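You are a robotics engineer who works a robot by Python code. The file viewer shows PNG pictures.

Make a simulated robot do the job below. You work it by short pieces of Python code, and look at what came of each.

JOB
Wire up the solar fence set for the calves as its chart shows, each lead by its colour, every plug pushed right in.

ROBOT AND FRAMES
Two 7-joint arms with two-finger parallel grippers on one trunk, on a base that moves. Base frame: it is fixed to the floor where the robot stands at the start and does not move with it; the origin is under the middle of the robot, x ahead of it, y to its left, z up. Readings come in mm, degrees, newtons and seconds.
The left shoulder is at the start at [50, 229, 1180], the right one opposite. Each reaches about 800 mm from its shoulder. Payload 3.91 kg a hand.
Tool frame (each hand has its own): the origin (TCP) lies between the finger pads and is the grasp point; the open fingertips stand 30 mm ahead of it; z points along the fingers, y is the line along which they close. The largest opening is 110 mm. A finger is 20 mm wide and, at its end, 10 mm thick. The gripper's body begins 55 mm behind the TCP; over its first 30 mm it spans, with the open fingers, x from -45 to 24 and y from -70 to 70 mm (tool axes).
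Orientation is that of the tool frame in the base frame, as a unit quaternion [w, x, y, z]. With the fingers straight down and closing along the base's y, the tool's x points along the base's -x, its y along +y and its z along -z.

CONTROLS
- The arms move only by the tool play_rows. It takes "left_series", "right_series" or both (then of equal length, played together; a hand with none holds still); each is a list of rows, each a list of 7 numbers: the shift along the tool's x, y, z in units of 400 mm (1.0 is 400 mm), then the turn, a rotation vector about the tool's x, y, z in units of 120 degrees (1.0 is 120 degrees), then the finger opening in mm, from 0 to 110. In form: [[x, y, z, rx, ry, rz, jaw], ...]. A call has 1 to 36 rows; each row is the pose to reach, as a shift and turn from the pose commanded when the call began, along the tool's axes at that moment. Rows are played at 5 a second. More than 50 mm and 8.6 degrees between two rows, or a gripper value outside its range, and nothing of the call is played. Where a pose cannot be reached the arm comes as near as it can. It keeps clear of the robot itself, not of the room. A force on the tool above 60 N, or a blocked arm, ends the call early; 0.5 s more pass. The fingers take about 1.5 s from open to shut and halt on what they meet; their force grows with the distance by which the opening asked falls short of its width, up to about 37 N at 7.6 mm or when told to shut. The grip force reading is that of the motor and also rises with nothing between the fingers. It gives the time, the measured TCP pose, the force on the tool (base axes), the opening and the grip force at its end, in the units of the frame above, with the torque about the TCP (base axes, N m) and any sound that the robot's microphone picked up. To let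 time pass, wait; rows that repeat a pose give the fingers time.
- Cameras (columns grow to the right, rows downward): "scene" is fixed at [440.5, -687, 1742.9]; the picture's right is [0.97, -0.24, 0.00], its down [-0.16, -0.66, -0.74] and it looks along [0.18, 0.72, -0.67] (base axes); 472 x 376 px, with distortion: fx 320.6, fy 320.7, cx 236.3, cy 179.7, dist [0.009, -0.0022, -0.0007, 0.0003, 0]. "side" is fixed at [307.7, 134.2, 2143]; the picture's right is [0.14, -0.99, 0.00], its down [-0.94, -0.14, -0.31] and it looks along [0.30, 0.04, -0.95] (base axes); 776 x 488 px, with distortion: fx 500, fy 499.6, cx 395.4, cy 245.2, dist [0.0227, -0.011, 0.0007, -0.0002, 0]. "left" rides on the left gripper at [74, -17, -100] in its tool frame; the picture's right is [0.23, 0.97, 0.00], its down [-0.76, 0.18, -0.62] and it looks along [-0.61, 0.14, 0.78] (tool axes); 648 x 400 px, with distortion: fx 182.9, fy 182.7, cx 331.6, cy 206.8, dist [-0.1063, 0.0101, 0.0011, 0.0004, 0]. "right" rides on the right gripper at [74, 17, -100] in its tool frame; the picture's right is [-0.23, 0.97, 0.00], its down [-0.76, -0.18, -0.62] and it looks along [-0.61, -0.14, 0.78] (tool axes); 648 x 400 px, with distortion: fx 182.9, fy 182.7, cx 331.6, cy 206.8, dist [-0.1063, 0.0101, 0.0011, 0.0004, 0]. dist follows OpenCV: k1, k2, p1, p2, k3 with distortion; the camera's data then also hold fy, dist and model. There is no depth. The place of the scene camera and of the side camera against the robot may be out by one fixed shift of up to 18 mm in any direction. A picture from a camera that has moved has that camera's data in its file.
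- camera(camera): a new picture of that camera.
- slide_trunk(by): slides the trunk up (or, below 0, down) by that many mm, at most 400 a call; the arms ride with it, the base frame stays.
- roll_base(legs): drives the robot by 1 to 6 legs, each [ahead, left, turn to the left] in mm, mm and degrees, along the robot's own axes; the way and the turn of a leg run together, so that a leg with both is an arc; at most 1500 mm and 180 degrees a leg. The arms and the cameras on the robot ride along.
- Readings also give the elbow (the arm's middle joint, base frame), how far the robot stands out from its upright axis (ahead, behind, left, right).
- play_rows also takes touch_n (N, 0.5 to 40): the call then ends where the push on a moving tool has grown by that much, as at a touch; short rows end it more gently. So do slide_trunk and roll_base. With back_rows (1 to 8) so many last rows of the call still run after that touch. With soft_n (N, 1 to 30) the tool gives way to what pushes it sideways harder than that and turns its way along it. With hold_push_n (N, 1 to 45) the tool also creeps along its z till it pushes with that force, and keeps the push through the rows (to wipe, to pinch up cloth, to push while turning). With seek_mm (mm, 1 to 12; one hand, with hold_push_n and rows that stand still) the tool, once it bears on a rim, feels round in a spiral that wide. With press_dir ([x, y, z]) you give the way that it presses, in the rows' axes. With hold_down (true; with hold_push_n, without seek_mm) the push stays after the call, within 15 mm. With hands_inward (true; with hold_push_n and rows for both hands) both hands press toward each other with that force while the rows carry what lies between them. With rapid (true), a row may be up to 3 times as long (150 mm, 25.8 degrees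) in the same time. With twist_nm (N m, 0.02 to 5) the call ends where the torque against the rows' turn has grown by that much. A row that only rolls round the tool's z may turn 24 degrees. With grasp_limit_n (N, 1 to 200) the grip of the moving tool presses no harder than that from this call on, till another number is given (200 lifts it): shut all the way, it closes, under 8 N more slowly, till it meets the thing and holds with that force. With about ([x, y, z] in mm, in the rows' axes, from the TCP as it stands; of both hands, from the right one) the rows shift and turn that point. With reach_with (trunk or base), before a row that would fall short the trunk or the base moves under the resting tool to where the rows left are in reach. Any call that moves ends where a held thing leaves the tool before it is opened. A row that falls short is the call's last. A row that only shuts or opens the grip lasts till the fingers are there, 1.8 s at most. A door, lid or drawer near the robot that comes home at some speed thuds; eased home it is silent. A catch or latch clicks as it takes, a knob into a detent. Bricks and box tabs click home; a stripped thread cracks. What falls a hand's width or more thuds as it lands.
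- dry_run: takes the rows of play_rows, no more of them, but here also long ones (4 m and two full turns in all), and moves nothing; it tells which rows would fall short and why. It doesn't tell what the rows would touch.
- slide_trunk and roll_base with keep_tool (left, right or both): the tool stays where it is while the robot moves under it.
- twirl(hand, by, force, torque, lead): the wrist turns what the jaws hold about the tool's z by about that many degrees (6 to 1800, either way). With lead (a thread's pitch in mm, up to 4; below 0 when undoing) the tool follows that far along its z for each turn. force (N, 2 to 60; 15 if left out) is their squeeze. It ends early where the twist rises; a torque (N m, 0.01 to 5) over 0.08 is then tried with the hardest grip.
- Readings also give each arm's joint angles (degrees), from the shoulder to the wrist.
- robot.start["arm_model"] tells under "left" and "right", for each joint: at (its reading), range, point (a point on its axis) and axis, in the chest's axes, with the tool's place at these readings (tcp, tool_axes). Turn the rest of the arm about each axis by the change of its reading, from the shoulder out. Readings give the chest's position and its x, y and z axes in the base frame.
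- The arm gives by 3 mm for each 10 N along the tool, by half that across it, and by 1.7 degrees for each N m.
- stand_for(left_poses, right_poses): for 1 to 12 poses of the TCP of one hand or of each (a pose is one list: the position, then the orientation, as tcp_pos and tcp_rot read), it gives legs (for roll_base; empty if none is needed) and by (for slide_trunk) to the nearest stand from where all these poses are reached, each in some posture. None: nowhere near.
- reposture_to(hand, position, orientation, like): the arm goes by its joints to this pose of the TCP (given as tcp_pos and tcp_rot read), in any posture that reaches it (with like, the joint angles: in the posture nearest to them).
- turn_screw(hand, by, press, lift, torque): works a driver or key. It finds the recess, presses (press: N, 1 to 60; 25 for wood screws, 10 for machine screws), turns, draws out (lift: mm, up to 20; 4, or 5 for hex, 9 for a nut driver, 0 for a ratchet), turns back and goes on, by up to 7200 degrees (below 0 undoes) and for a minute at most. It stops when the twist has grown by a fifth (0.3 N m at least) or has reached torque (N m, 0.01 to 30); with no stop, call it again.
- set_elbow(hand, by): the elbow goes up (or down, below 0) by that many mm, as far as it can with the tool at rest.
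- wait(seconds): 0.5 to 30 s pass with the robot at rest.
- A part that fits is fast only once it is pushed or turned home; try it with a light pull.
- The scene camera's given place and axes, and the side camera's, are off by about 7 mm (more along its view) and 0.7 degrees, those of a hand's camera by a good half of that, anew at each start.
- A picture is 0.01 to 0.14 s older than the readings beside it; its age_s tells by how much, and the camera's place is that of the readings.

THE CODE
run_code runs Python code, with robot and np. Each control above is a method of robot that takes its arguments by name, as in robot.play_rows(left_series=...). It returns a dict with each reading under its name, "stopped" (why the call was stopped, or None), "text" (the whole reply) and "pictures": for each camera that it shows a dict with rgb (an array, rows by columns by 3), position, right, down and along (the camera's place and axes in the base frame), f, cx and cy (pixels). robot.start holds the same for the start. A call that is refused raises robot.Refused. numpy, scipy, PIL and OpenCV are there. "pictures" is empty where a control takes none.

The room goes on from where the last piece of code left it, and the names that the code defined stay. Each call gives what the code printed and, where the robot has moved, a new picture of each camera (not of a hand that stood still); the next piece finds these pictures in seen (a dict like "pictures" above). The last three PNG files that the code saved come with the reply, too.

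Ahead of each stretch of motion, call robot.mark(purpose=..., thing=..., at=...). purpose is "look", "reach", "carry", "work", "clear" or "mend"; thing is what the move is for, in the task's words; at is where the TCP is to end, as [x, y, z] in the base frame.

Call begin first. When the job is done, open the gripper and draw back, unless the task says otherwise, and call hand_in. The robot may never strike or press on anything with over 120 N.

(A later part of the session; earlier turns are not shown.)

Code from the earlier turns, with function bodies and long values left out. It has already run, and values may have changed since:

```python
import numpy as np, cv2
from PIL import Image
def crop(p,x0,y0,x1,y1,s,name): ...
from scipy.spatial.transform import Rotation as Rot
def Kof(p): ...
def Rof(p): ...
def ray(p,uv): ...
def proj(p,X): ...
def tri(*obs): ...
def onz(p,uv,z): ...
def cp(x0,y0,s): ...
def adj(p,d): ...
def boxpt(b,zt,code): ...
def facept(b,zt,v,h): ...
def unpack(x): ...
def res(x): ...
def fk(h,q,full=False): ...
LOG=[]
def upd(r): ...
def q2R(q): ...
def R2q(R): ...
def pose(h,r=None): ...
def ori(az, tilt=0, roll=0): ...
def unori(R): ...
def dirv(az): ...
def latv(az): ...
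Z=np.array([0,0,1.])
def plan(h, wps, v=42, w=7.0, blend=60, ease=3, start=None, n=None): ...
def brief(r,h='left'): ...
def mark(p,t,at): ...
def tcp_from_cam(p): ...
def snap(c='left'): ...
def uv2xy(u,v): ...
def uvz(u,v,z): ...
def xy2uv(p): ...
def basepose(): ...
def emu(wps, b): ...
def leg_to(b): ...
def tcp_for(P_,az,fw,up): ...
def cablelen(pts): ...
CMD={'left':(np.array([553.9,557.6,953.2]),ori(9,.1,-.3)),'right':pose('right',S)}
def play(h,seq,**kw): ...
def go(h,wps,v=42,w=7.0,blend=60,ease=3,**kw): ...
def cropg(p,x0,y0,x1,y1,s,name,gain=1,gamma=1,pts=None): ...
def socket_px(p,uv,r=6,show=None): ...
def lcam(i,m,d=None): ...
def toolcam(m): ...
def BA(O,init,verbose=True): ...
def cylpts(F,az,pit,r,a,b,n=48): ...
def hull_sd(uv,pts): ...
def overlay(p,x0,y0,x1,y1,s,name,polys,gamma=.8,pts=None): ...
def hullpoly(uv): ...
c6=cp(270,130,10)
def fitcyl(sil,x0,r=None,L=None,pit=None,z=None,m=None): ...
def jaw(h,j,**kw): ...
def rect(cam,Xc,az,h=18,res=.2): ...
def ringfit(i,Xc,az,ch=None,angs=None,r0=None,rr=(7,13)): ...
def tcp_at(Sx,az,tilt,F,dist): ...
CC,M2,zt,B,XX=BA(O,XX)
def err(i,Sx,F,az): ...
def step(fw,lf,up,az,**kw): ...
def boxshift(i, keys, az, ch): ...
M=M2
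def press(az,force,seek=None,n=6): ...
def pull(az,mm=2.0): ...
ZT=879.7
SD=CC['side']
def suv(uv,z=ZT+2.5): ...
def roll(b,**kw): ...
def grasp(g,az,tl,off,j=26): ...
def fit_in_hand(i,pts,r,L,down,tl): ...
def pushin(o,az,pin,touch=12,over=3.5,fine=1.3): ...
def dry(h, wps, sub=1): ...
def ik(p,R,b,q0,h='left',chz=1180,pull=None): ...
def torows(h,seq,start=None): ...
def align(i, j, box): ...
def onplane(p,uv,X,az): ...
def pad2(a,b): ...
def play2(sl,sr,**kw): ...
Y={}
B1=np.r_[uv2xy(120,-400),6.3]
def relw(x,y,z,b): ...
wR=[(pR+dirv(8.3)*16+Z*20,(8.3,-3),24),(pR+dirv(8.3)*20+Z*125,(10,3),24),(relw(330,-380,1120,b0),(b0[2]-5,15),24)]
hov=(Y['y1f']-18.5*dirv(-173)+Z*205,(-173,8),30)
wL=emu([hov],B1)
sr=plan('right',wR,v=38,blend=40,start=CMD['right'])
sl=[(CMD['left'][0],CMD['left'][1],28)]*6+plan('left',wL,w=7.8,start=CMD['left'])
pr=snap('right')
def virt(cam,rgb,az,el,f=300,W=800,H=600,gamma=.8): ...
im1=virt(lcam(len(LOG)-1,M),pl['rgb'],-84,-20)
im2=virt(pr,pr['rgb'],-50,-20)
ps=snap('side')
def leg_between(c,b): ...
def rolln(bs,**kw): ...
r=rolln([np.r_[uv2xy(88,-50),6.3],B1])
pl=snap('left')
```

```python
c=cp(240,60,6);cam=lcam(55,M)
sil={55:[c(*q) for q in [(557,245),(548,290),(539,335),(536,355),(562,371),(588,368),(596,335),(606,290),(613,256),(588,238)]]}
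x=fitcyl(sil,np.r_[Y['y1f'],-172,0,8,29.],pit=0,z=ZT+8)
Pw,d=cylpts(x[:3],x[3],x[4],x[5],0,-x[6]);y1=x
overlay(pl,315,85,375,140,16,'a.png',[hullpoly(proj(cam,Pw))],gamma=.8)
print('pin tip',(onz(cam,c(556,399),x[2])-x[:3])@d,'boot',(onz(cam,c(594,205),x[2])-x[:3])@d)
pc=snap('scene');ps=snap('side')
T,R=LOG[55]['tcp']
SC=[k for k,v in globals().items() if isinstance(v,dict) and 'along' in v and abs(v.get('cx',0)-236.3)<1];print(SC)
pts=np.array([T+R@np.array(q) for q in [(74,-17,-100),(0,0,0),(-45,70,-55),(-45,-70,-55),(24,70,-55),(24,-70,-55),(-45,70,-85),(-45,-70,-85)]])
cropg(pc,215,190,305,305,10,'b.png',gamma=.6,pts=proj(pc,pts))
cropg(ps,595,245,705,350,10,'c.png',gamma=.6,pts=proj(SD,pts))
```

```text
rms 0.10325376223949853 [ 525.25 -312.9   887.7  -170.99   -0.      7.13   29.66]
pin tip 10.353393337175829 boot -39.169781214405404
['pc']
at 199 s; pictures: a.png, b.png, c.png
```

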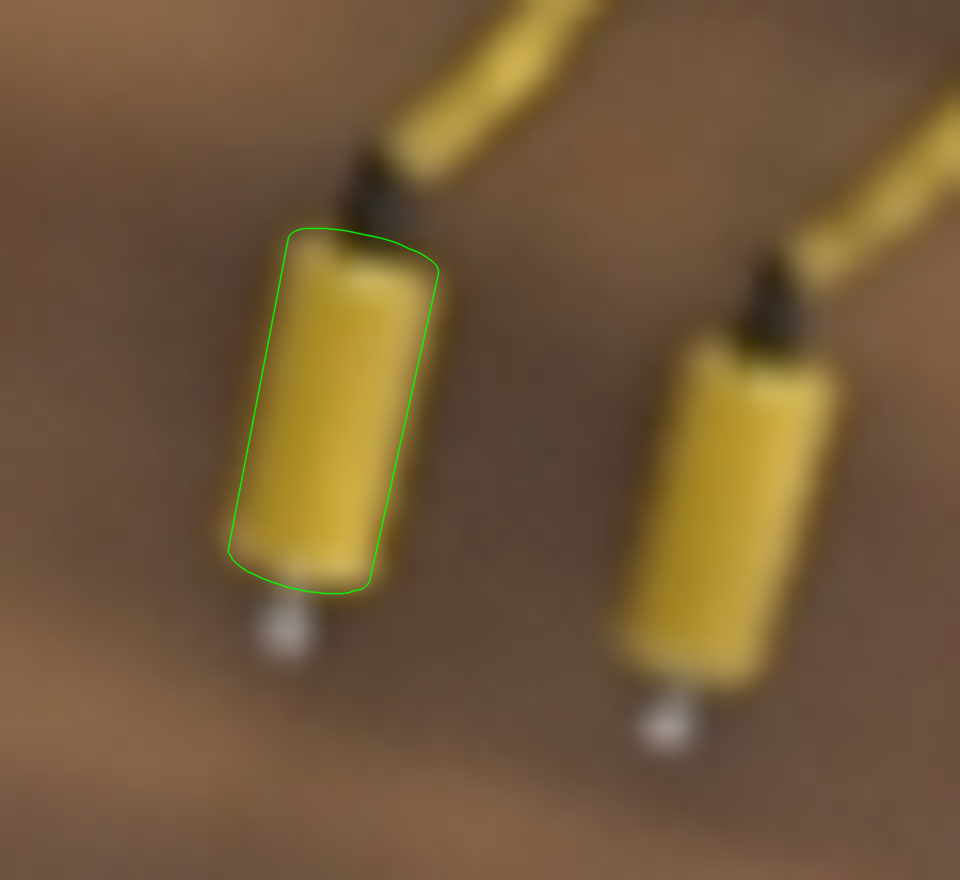

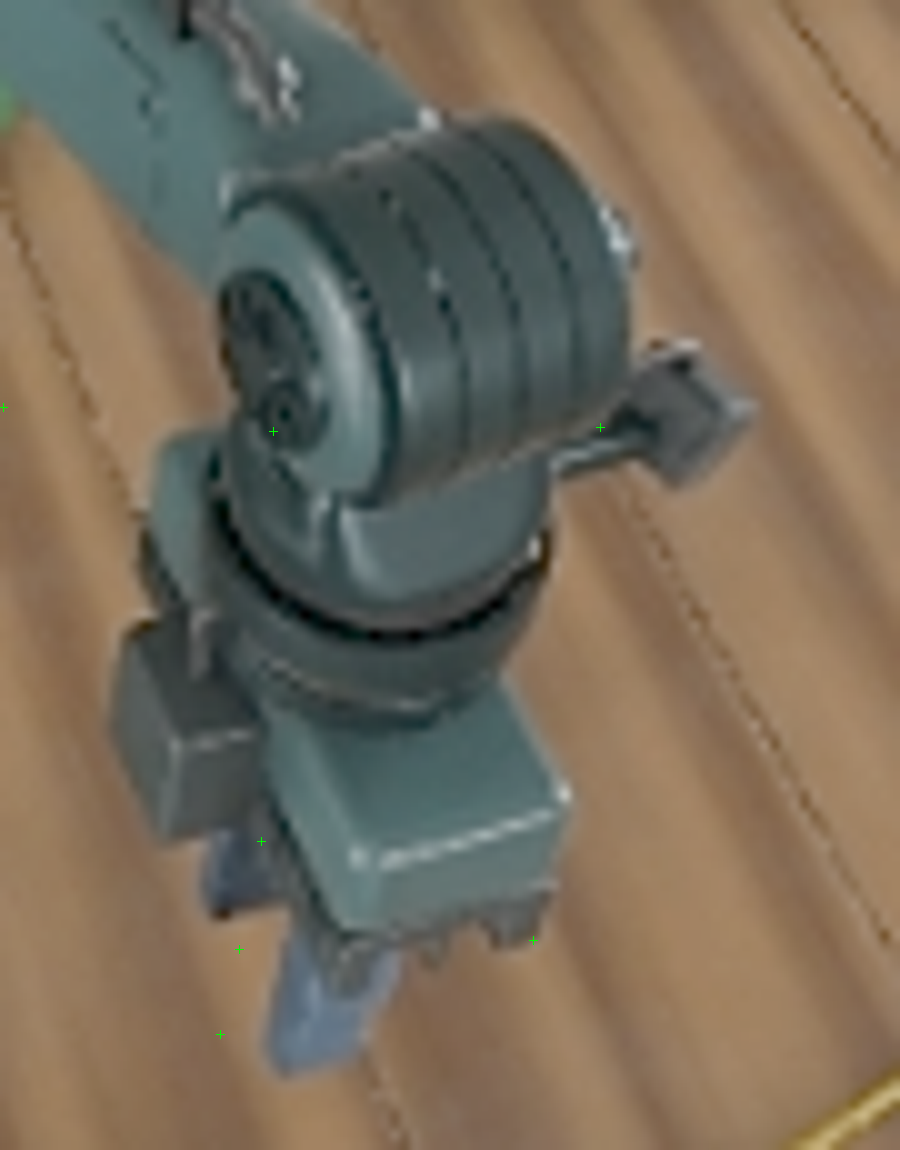

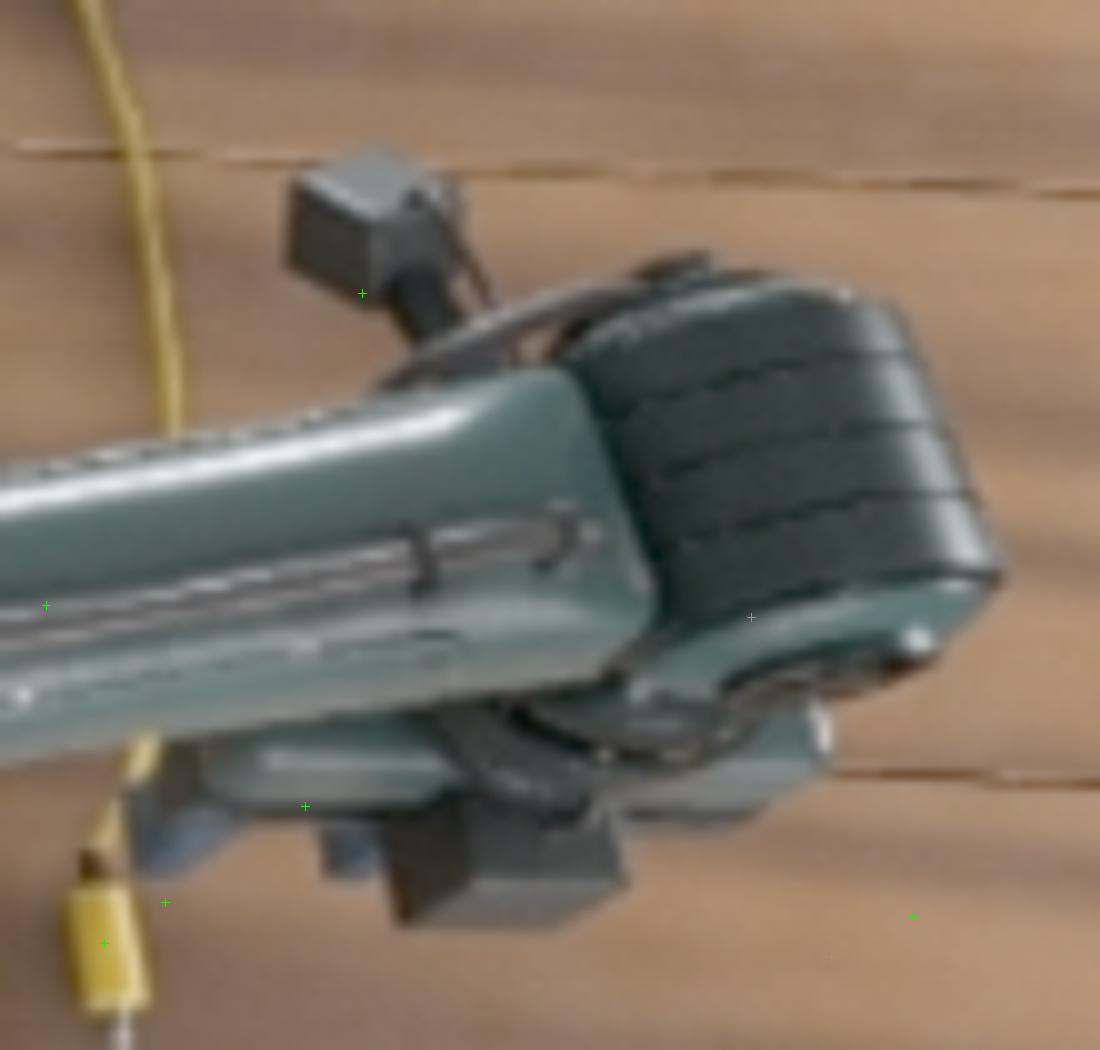

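```python
y1=fitcyl(sil,y1,pit=0,z=ZT+7.2)
azy=-171.2;tl=8
g=np.r_[(y1[:3]-19*dirv(azy))[:2],ZT+32]
meas=(pose('left')[0]+LOG[55]['tcp'][0])/2;off=CMD['left'][0]-LOG[55]['tcp'][0];print(g,off)
mark('reach','yellow lead, first plug',g)
r=go('left',[(g+off*[1,1,0]+Z*8,(azy,tl),26)],v=30)
pl=snap('left');cam=lcam(len(LOG)-1,M)
Pw,d=cylpts(y1[:3],y1[3],0,y1[5],0,-y1[6])
overlay(pl,290,130,380,215,12,'a.png',[hullpoly(proj(cam,Pw))],gamma=.8)
```

```text
rms 0.10325376223318493 [ 524.98 -312.99  886.9  -170.99   -0.      7.15   29.75]
[ 543.76 -310.08  911.7 ] [ 2.02  0.78 -2.5 ]
t 201.6 stopped: None | tcp [ 547.6 -312.5  921.2] ori [-171.04    7.01   -0.09] F [0.1, 0.0, 0.4] T [0.01, -0.02, -0.01] gap 25.4 grip 0.0 q [83.2, 20.1, -92.8, 100.2, 89.8, -87.2, -97.5] elbow [468.1, -26.3, 1130.4]
   > left joints allow a turn about the tool's z of: [70.0, -270.0]
LOG 56 [ 546.87 -310.65  921.54] [-170.92    7.16   -0.19]
at 202 s; pictures: scene, left, side, a.png
```

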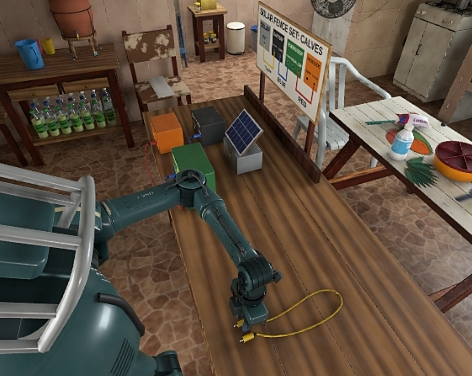

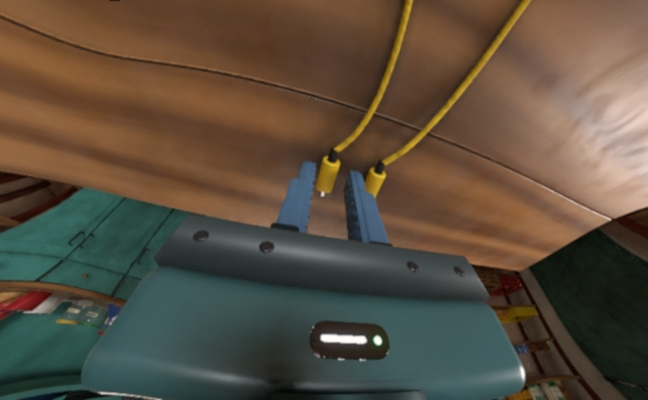

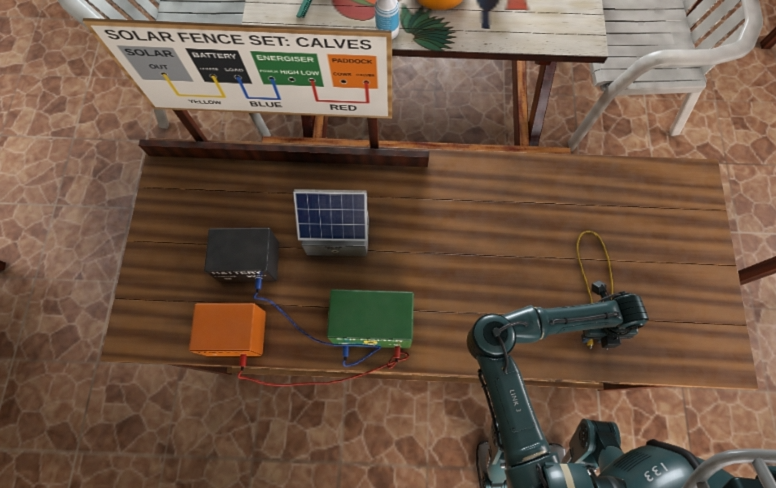

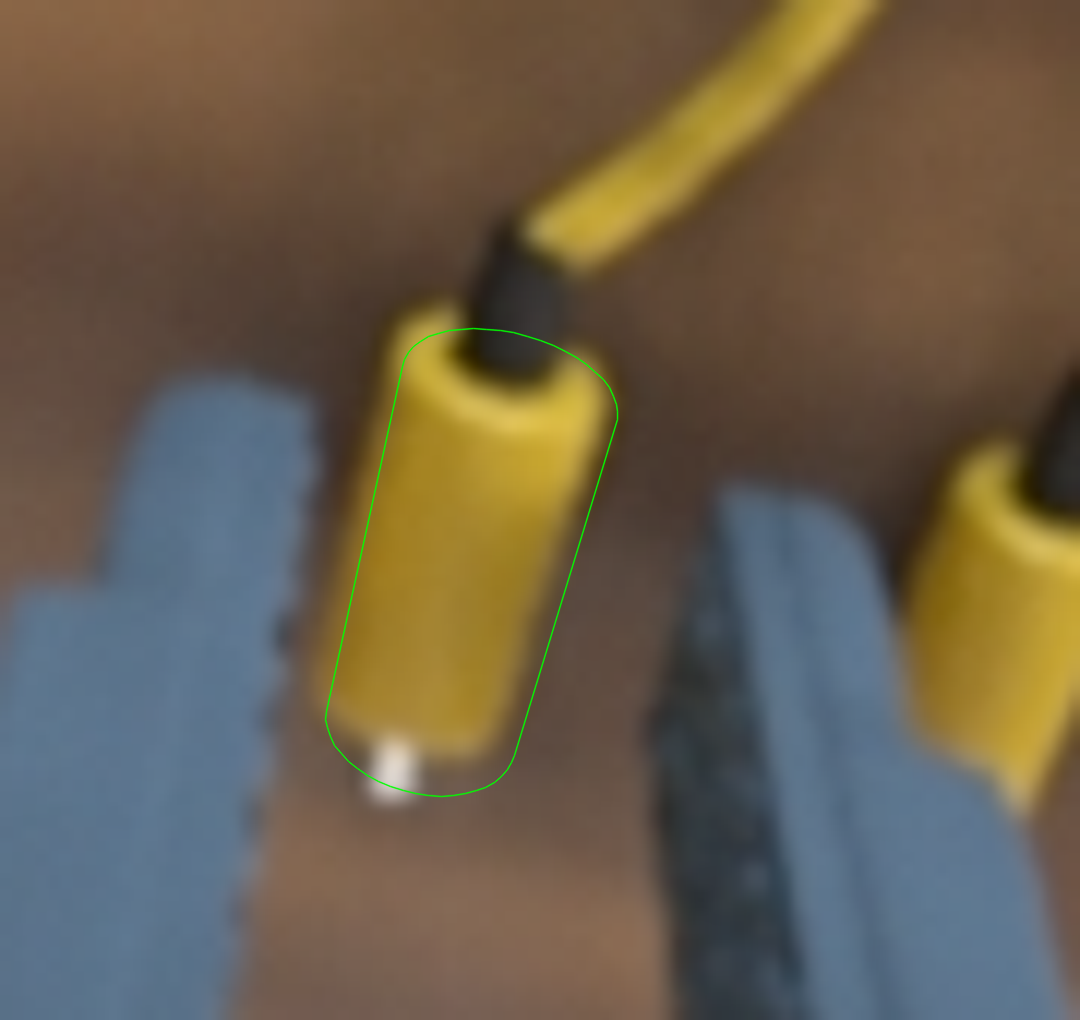

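```python
c=cp(290,130,12)
s2={56:[c(*q) for q in [(393,335),(365,470),(340,590),(320,685),(350,735),(410,758),(470,757),(500,722),(545,585),(580,480),(607,395),(590,355),(435,305)]]}
x=fitcyl(s2,y1,pit=0,z=ZT+7.2)
T=LOG[56]['tcp'][0];d=x[:3]-T;print('ahead,left,up',d@dirv(azy),d@latv(azy),d[2])
Pw,dd=cylpts(x[:3],x[3],0,x[5],0,-x[6]);overlay(pl,290,130,380,215,12,'b.png',[hullpoly(proj(cam,Pw))],gamma=.8)
print('pin tip',(onz(cam,c(388,805),x[2])-x[:3])@dd)
y1b=x
```

```text
rms 0.3795705269487302 [ 527.65 -311.33  886.9  -171.37   -0.02    6.97   28.61]
ahead,left,up 19.089758810396155 -2.270200011187263 -34.640412505575796
pin tip 10.998210635228542
at 202 s; pictures: b.png
```

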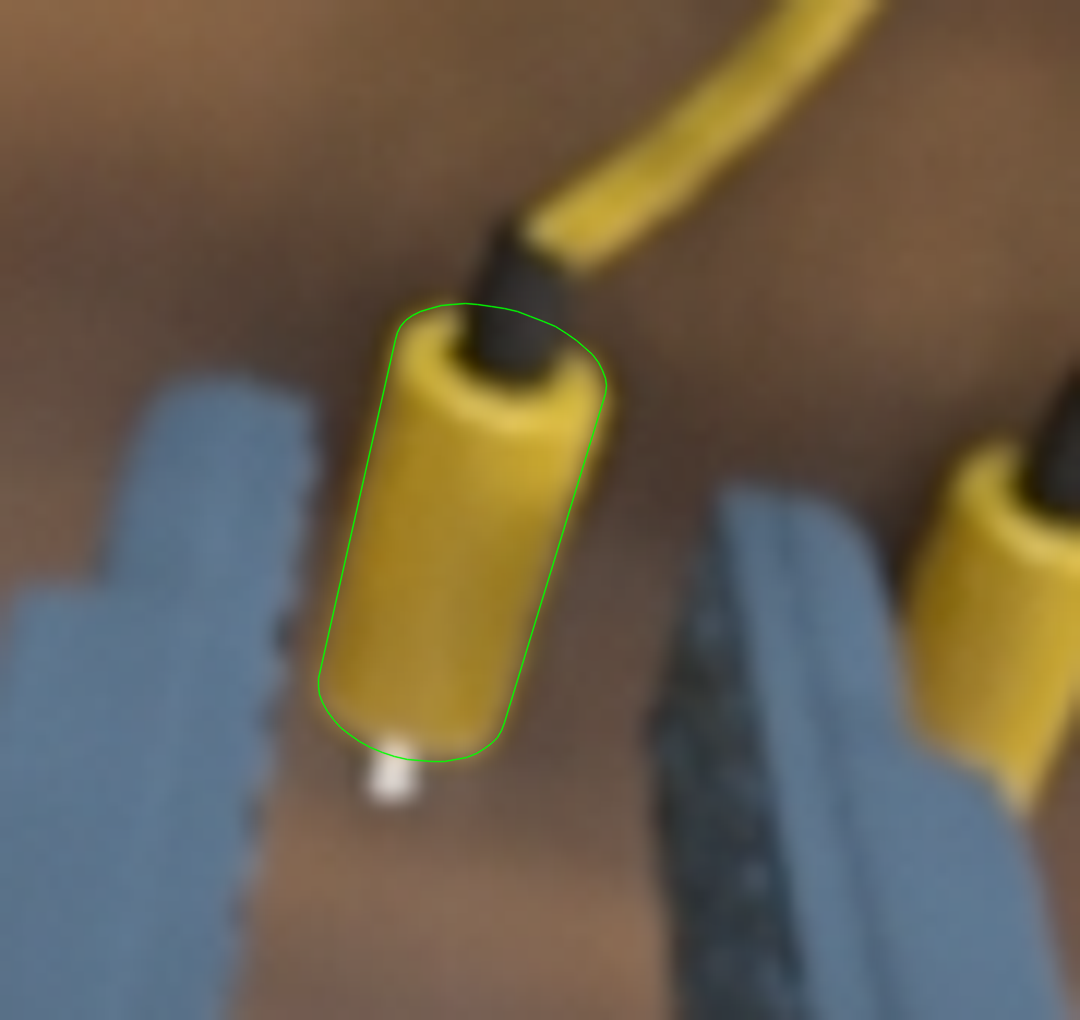

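```python
p=CMD['left'][0]
r=go('left',[(p-2.2*latv(azy)-Z*9.6,(azy,tl),26)],v=3.3,ease=1,touch_n=2.5)
r=jaw('left',0)
pl=snap('left');cropg(pl,270,130,400,230,10,'a.png',gamma=.8)
```

```text
t 202.7 stopped: None | tcp [ 548.2 -310.1  911.1] ori [-170.93    7.01   -0.1 ] F [-0.2, -0.8, -0.2] T [0.03, -0.01, -0.01] gap 25.4 grip 0.0 q [82.2, 20.5, -93.4, 100.0, 88.8, -86.4, -98.0] elbow [468.0, -25.1, 1125.7]
   > left joints allow a turn about the tool's z of: [70.0, -270.0]
t 203.5 stopped: None | tcp [ 548.3 -310.   910.9] ori [-170.93    7.01   -0.1 ] F [-0.3, -0.7, -0.2] T [0.02, 0.0, -0.03] gap 12.3 grip 36.8 q [82.2, 20.5, -93.4, 100.0, 88.8, -86.4, -98.0] elbow [468.0, -25.1, 1125.7]
   > left joints allow a turn about the tool's z of: [70.0, -270.0]
LOG 57 [ 548.72 -308.55  910.41] [-171.03    7.14   -0.22]
at 204 s; pictures: scene, left, side, a.png
```

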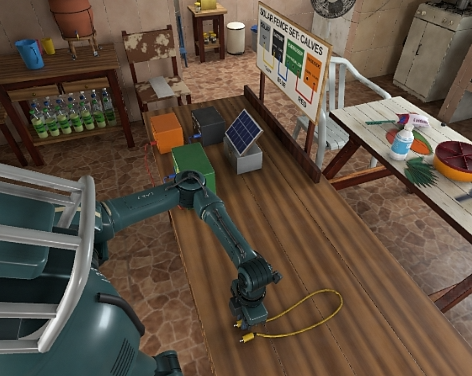

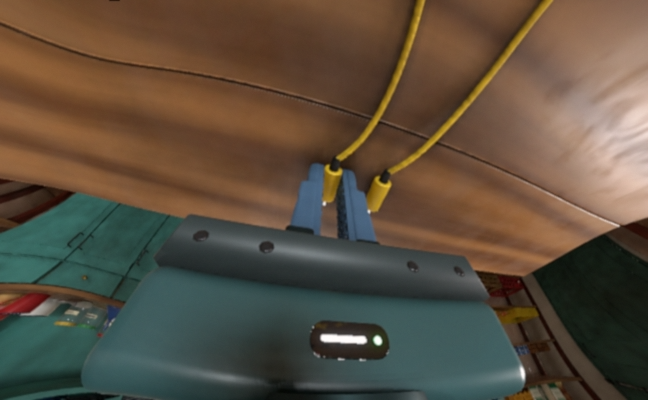

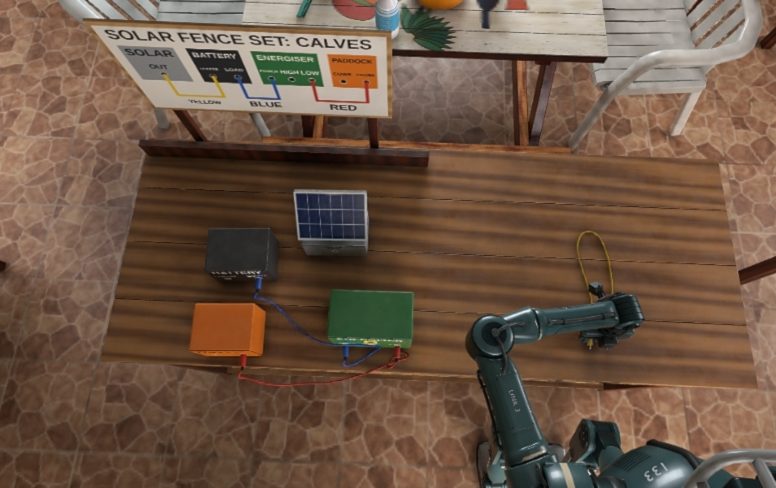

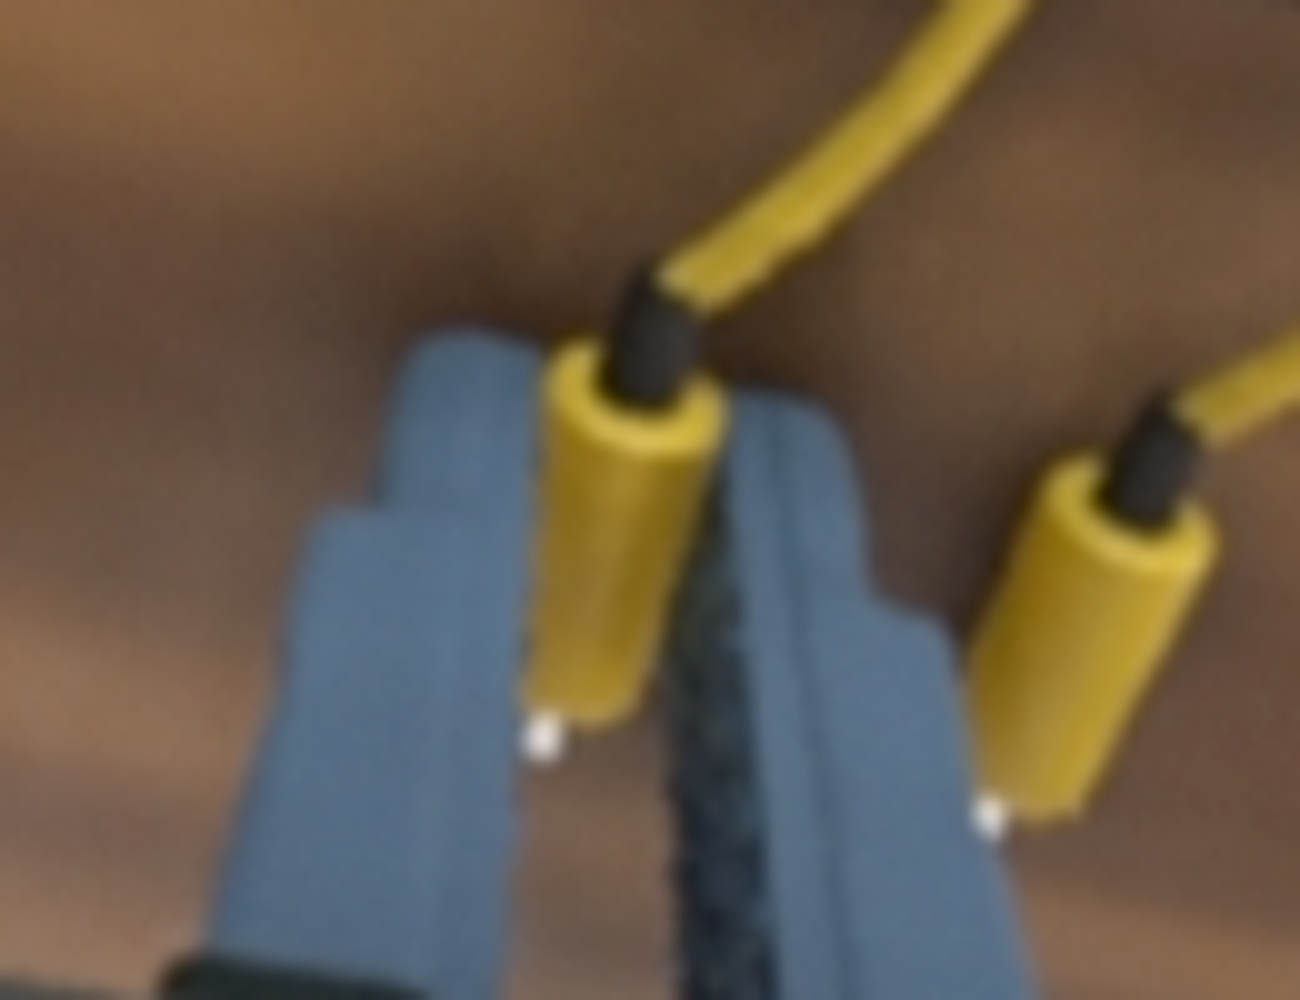

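```python
Fy=fit_in_hand(57,[c6(*q) for q in [(548,375),(575,340),(700,375),(725,410),(700,500),(668,620),(640,705),(595,727),(545,718),(525,690)]],7.0,28.6,24.0,7.07)
TL=7.07
B2=np.r_[uv2xy(125,-30),6.3]
azc=9.4
w1=[(CMD['left'][0]+Z*55+uvz(15,15,0),(-160,8),0),(uvz(640,-200,1000),(azc,7.5),0)]
dry('left',w1)
pre=tcp_at(XX['CHARGE2'],azc,TL,Fy,14.5);print(pre,xy2uv(pre))
w2=[(uvz(635,330,995),(azc,7.5),0),(uvz(588,410,990),(azc,7.5),0),(pre+Z*35,(azc,7.5),0),(pre,(azc,7.5),0),(pre+20*dirv(azc),(azc,7.5),0),(uvz(630,0,912),(-84,7),0),(uvz(680,270,947),(8,7),0)]
dry('left',w1+emu(w2,B2))
```

```text
fw,left,down,pitch [19.93  0.13 24.72  0.06] F [-16.74   0.13  26.98] rms 1.8109789371481073
4 every row is in reach
[522.35 593.55 948.02] [584.33 532.64]
13 every row is in reach
at 204 s; pictures: scene, side, h.png
```

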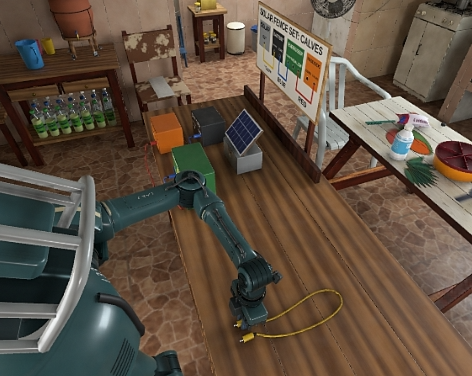

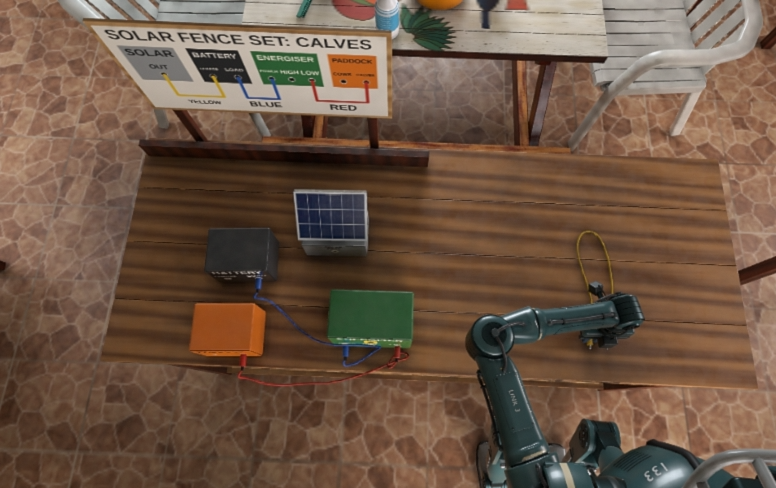

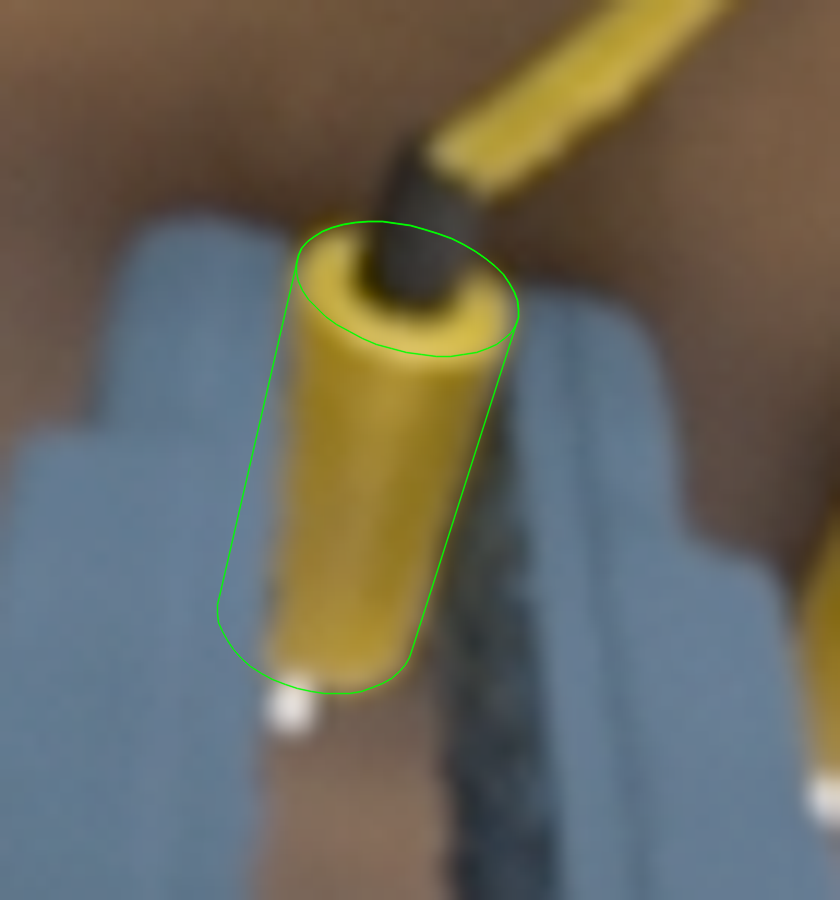

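```python
Fy=fit_in_hand(57,[c6(*q) for q in [(548,375),(575,340),(700,375),(725,410),(700,500),(668,620),(640,705),(595,727),(560,724)]],7.0,28.6,24.0,7.07)
pre=tcp_at(XX['CHARGE2'],azc,TL,Fy,14.5)
mark('carry','yellow plug to the battery CHARGE socket',pre)
r=go('left',w1,v=35,w=7.8,blend=50)
pl=snap('left');cropg(pl,270,130,400,230,6,'a.png',gamma=.8)
```

```text
fw,left,down,pitch [20.   -0.01 24.43  0.18] F [-16.84  -0.01  26.7 ] rms 0.9206703496299233
t 209.1 stopped: None | tcp [ 657.7 -129.7 1003.4] ori [ 9.76  8.26 -0.25] F [-0.3, 0.8, -0.2] T [-0.01, -0.03, 0.0] gap 12.3 grip 37.2 q [91.4, 41.2, -88.5, 93.8, 84.5, -87.5, 55.8] elbow [406.2, 66.1, 1178.4]
   > left joints allow a turn about the tool's z of: [220.0, -110.0]
LOG 58 [ 658.04 -128.97 1003.23] [ 9.84  8.27 -0.19]
at 209 s; pictures: scene, left, side, h.png, a.png
```

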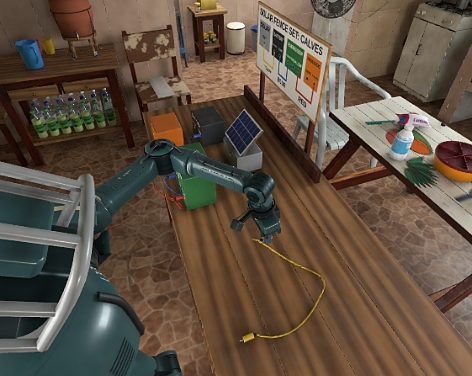

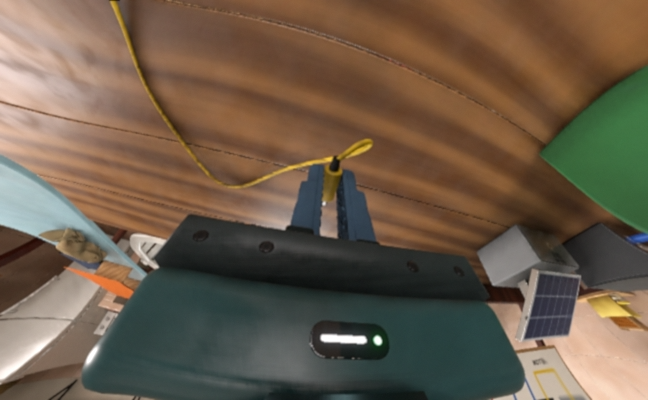

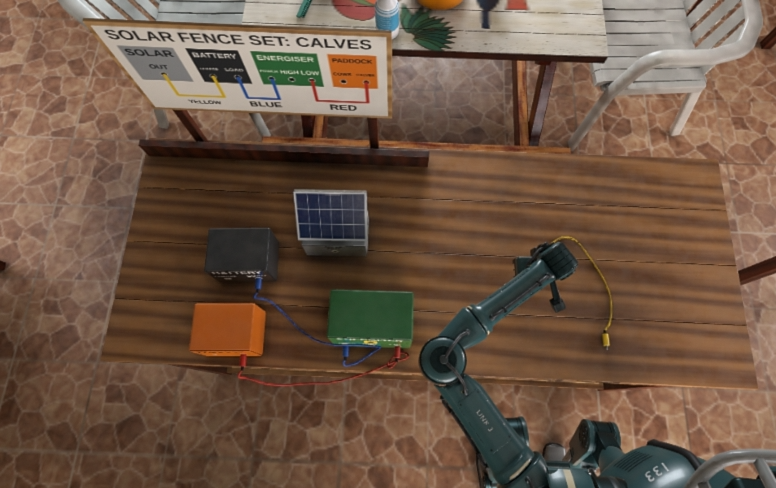

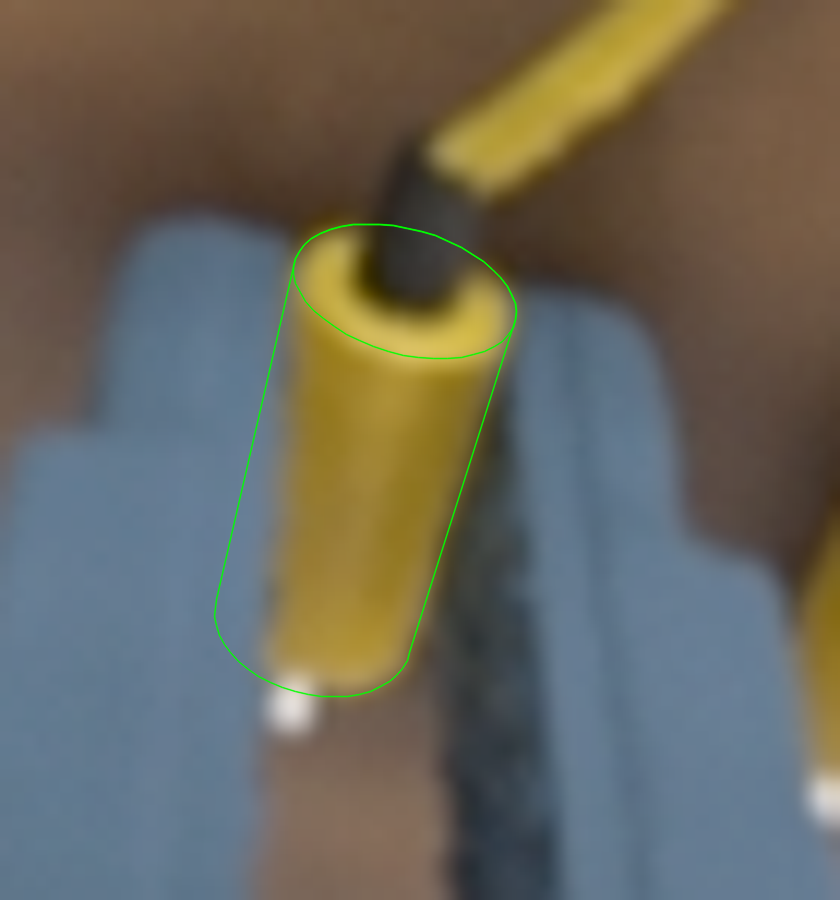

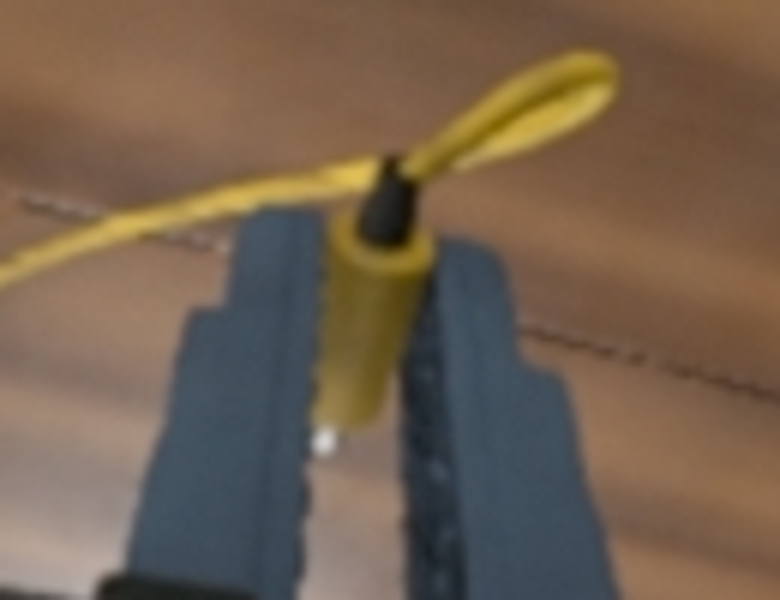

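```python
r=rolln([B2])
pl=snap('left');cropg(pl,0,0,648,400,2,'a.png',gamma=.7)
```

```text
[[3.2355057952428763, 366.7227476556202, -0.20000000000000018]]
t 212.7 stopped: None | tcp [ 622.5  226.2 1002.4] ori [ 9.19  8.38 -0.21] F [0.7, -0.6, 0.2] T [-0.01, -0.02, -0.01] gap 12.3 grip 37.1 q [91.4, 41.3, -88.5, 93.9, 84.5, -87.5, 55.7] elbow [371.9, 427.0, 1178.8]
base [124.2 -23.8   6. ] [120.84 -37.29] chest [124.4, -19.4, 1172.3]
LOG 59 [ 620.92  226.43 1004.88] [ 9.11  8.21 -0.07]
at 213 s; pictures: scene, right, left, side, a.png
```

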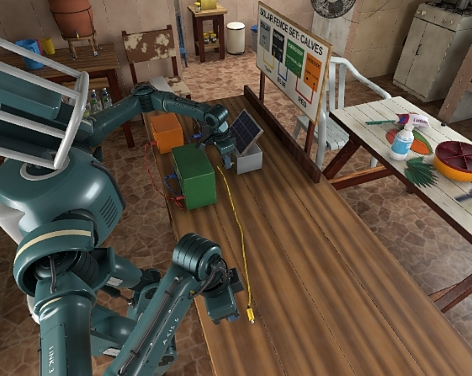

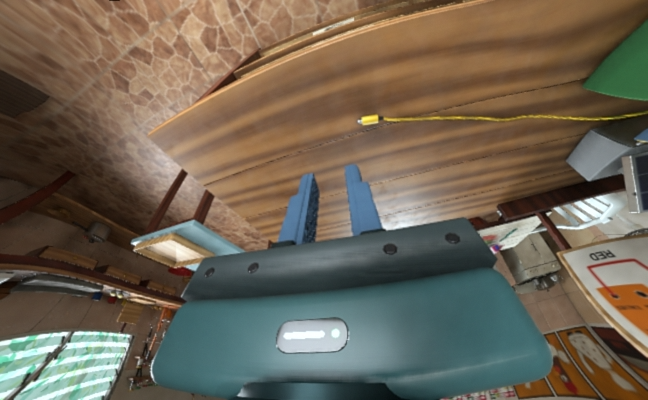

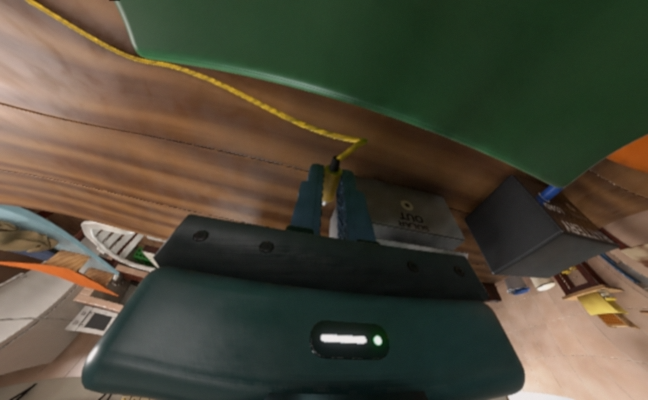

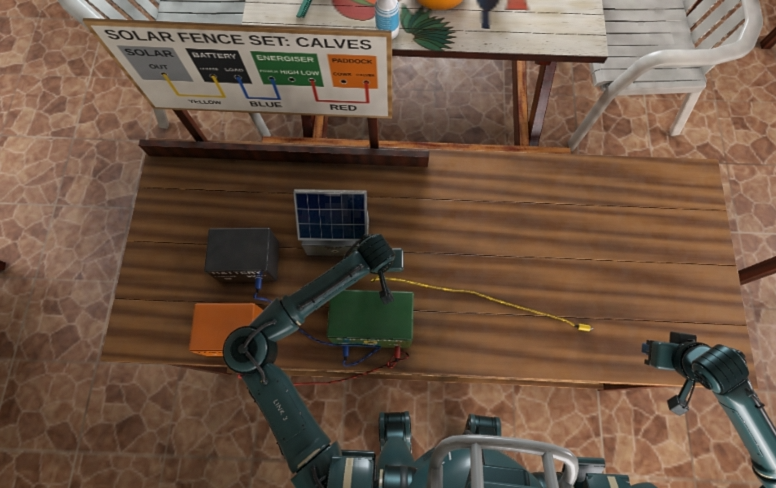

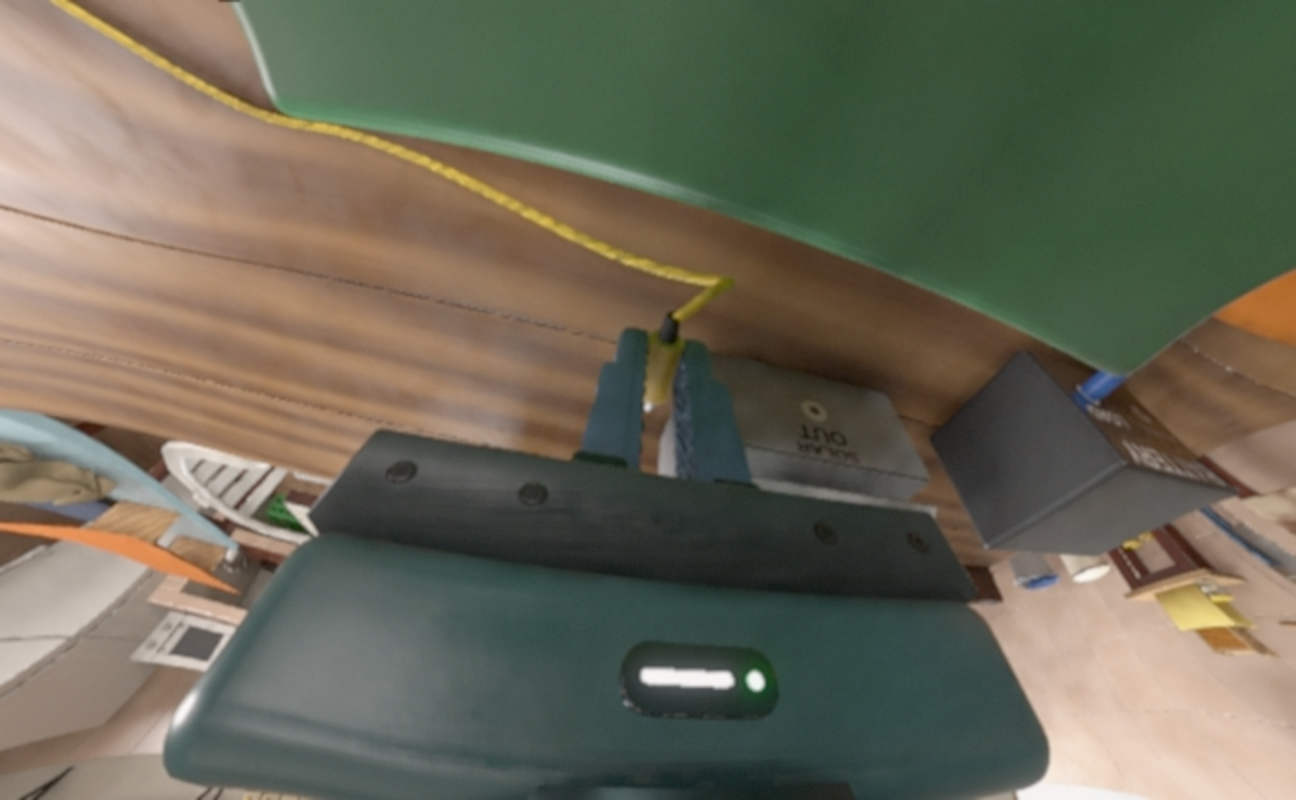

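```python
cam=lcam(59,M)
cropg(pl,345,165,480,265,10,'a.png',gamma=.6,pts=proj(cam,np.array([XX[k] for k in('OUT','sBFL','sBFR','sTFL','sTFR','pBL')])))
q59,v59,X59=ringfit(59,XX['OUT'],8.0,None,rr=(6.5,12))
q54,v54,X54=ringfit(54,XX['OUT'],8.0,None,rr=(6.5,12))
Image.fromarray(np.hstack([v59,v54])).save('b.png')
print(tri((lcam(59,M),q59),(lcam(54,M),q54)), onz(cam,q59,923.2))
```

```text
ring 59 right,down,r [-2.07  1.2   9.36] [664.79 350.59 922.54]
ring 54 right,down,r [4.85 2.28 9.17] [665.75 343.74 921.47]
(array([662.02, 347.54, 925.61]), array([0.43, 0.43])) [664.3 350.  923.2]
at 213 s; pictures: a.png, b.png
```

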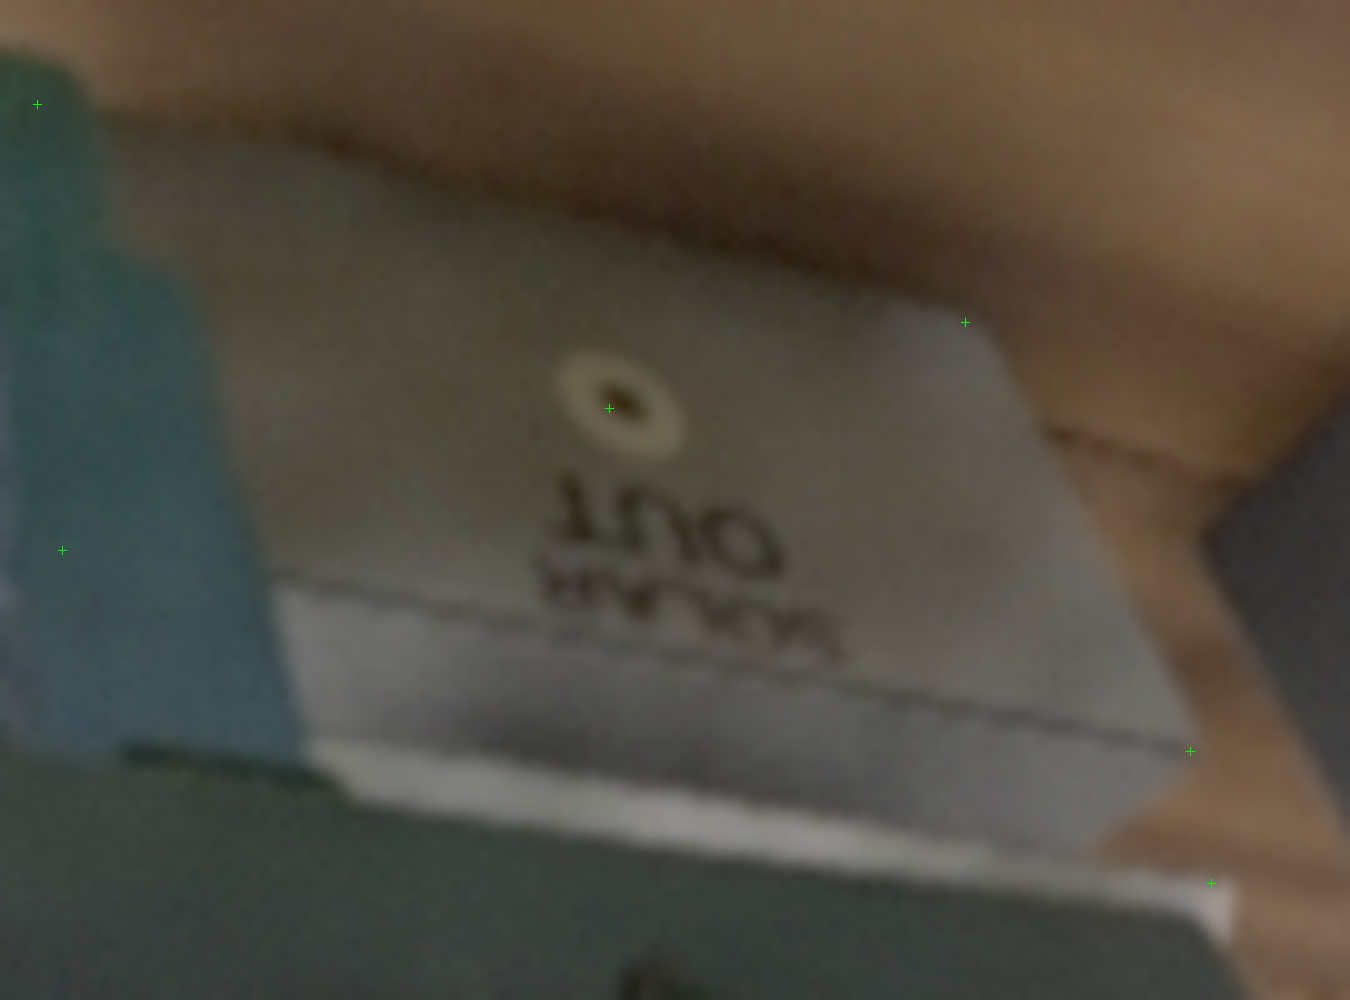

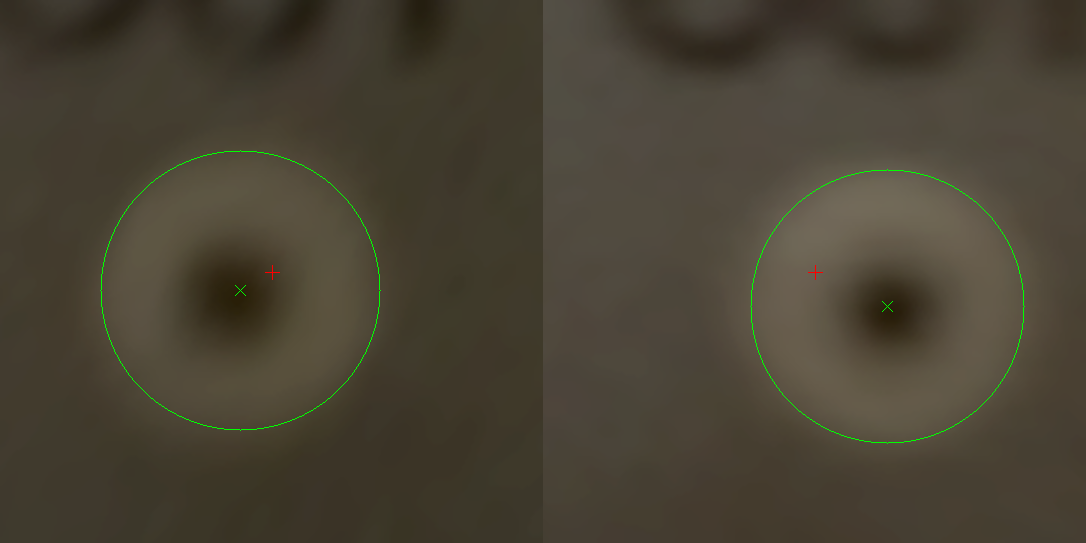

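```python
c=cp(345,165,10)
a,b=onz(cam,c(275,577),964.3),onz(cam,c(1195,752),964.3);print(a,b,np.degrees(np.arctan2(*(b-a)[[1,0]]))-90)
eg=onz(cam,(562,186),1028.1);print('energiser corner',eg)
SO=np.array([664.0,349.5,923.2]);azo=8.0
print('corner rel',(eg-SO)@dirv(azo),(eg-SO)@latv(azo))
preO=tcp_at(SO,azo,TL,Fy,15);print(preO)
meas=(pose('left')[0]+LOG[59]['tcp'][0])/2
# take the measured pose as the start, so that the shifts land where they should
CMD['left']=(meas,ori(9.15,8.3,-.14))
mark('carry','yellow plug to the solar OUT socket',preO)
r=go('left',[(preO+Z*38-dirv(azo)*6-latv(azo)*25,(azo,TL),0),(preO+Z*20,(azo,TL),0)],v=22,blend=30)
pl=snap('left');cropg(pl,270,130,400,230,10,'a.png',gamma=.6);cropg(pl,0,0,648,400,2,'b.png',gamma=.7)
```

```text
[672.15 295.41 964.3 ] [655.59 426.58 964.3 ] 7.193122430219731
energiser corner [ 540.37  326.96 1028.1 ]
corner rel -125.55904481525408 -5.1152191850887405
[629.34 344.64 947.63]
t 215.7 stopped: None | tcp [628.8 344.3 966.5] ori [8.18 7.27 0.29] F [0.3, 0.0, 0.3] T [-0.03, 0.0, 0.01] gap 12.3 grip 36.6 q [89.1, 51.7, -90.8, 85.9, 85.1, -82.6, 36.5] elbow [331.8, 465.4, 1163.5]
   > left joints allow a turn about the tool's z of: [200.0, -130.0]
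LOG 60 [630.2  345.09 968.14] [8.11 7.23 0.08]
at 216 s; pictures: scene, left, side, a.png, b.png
```

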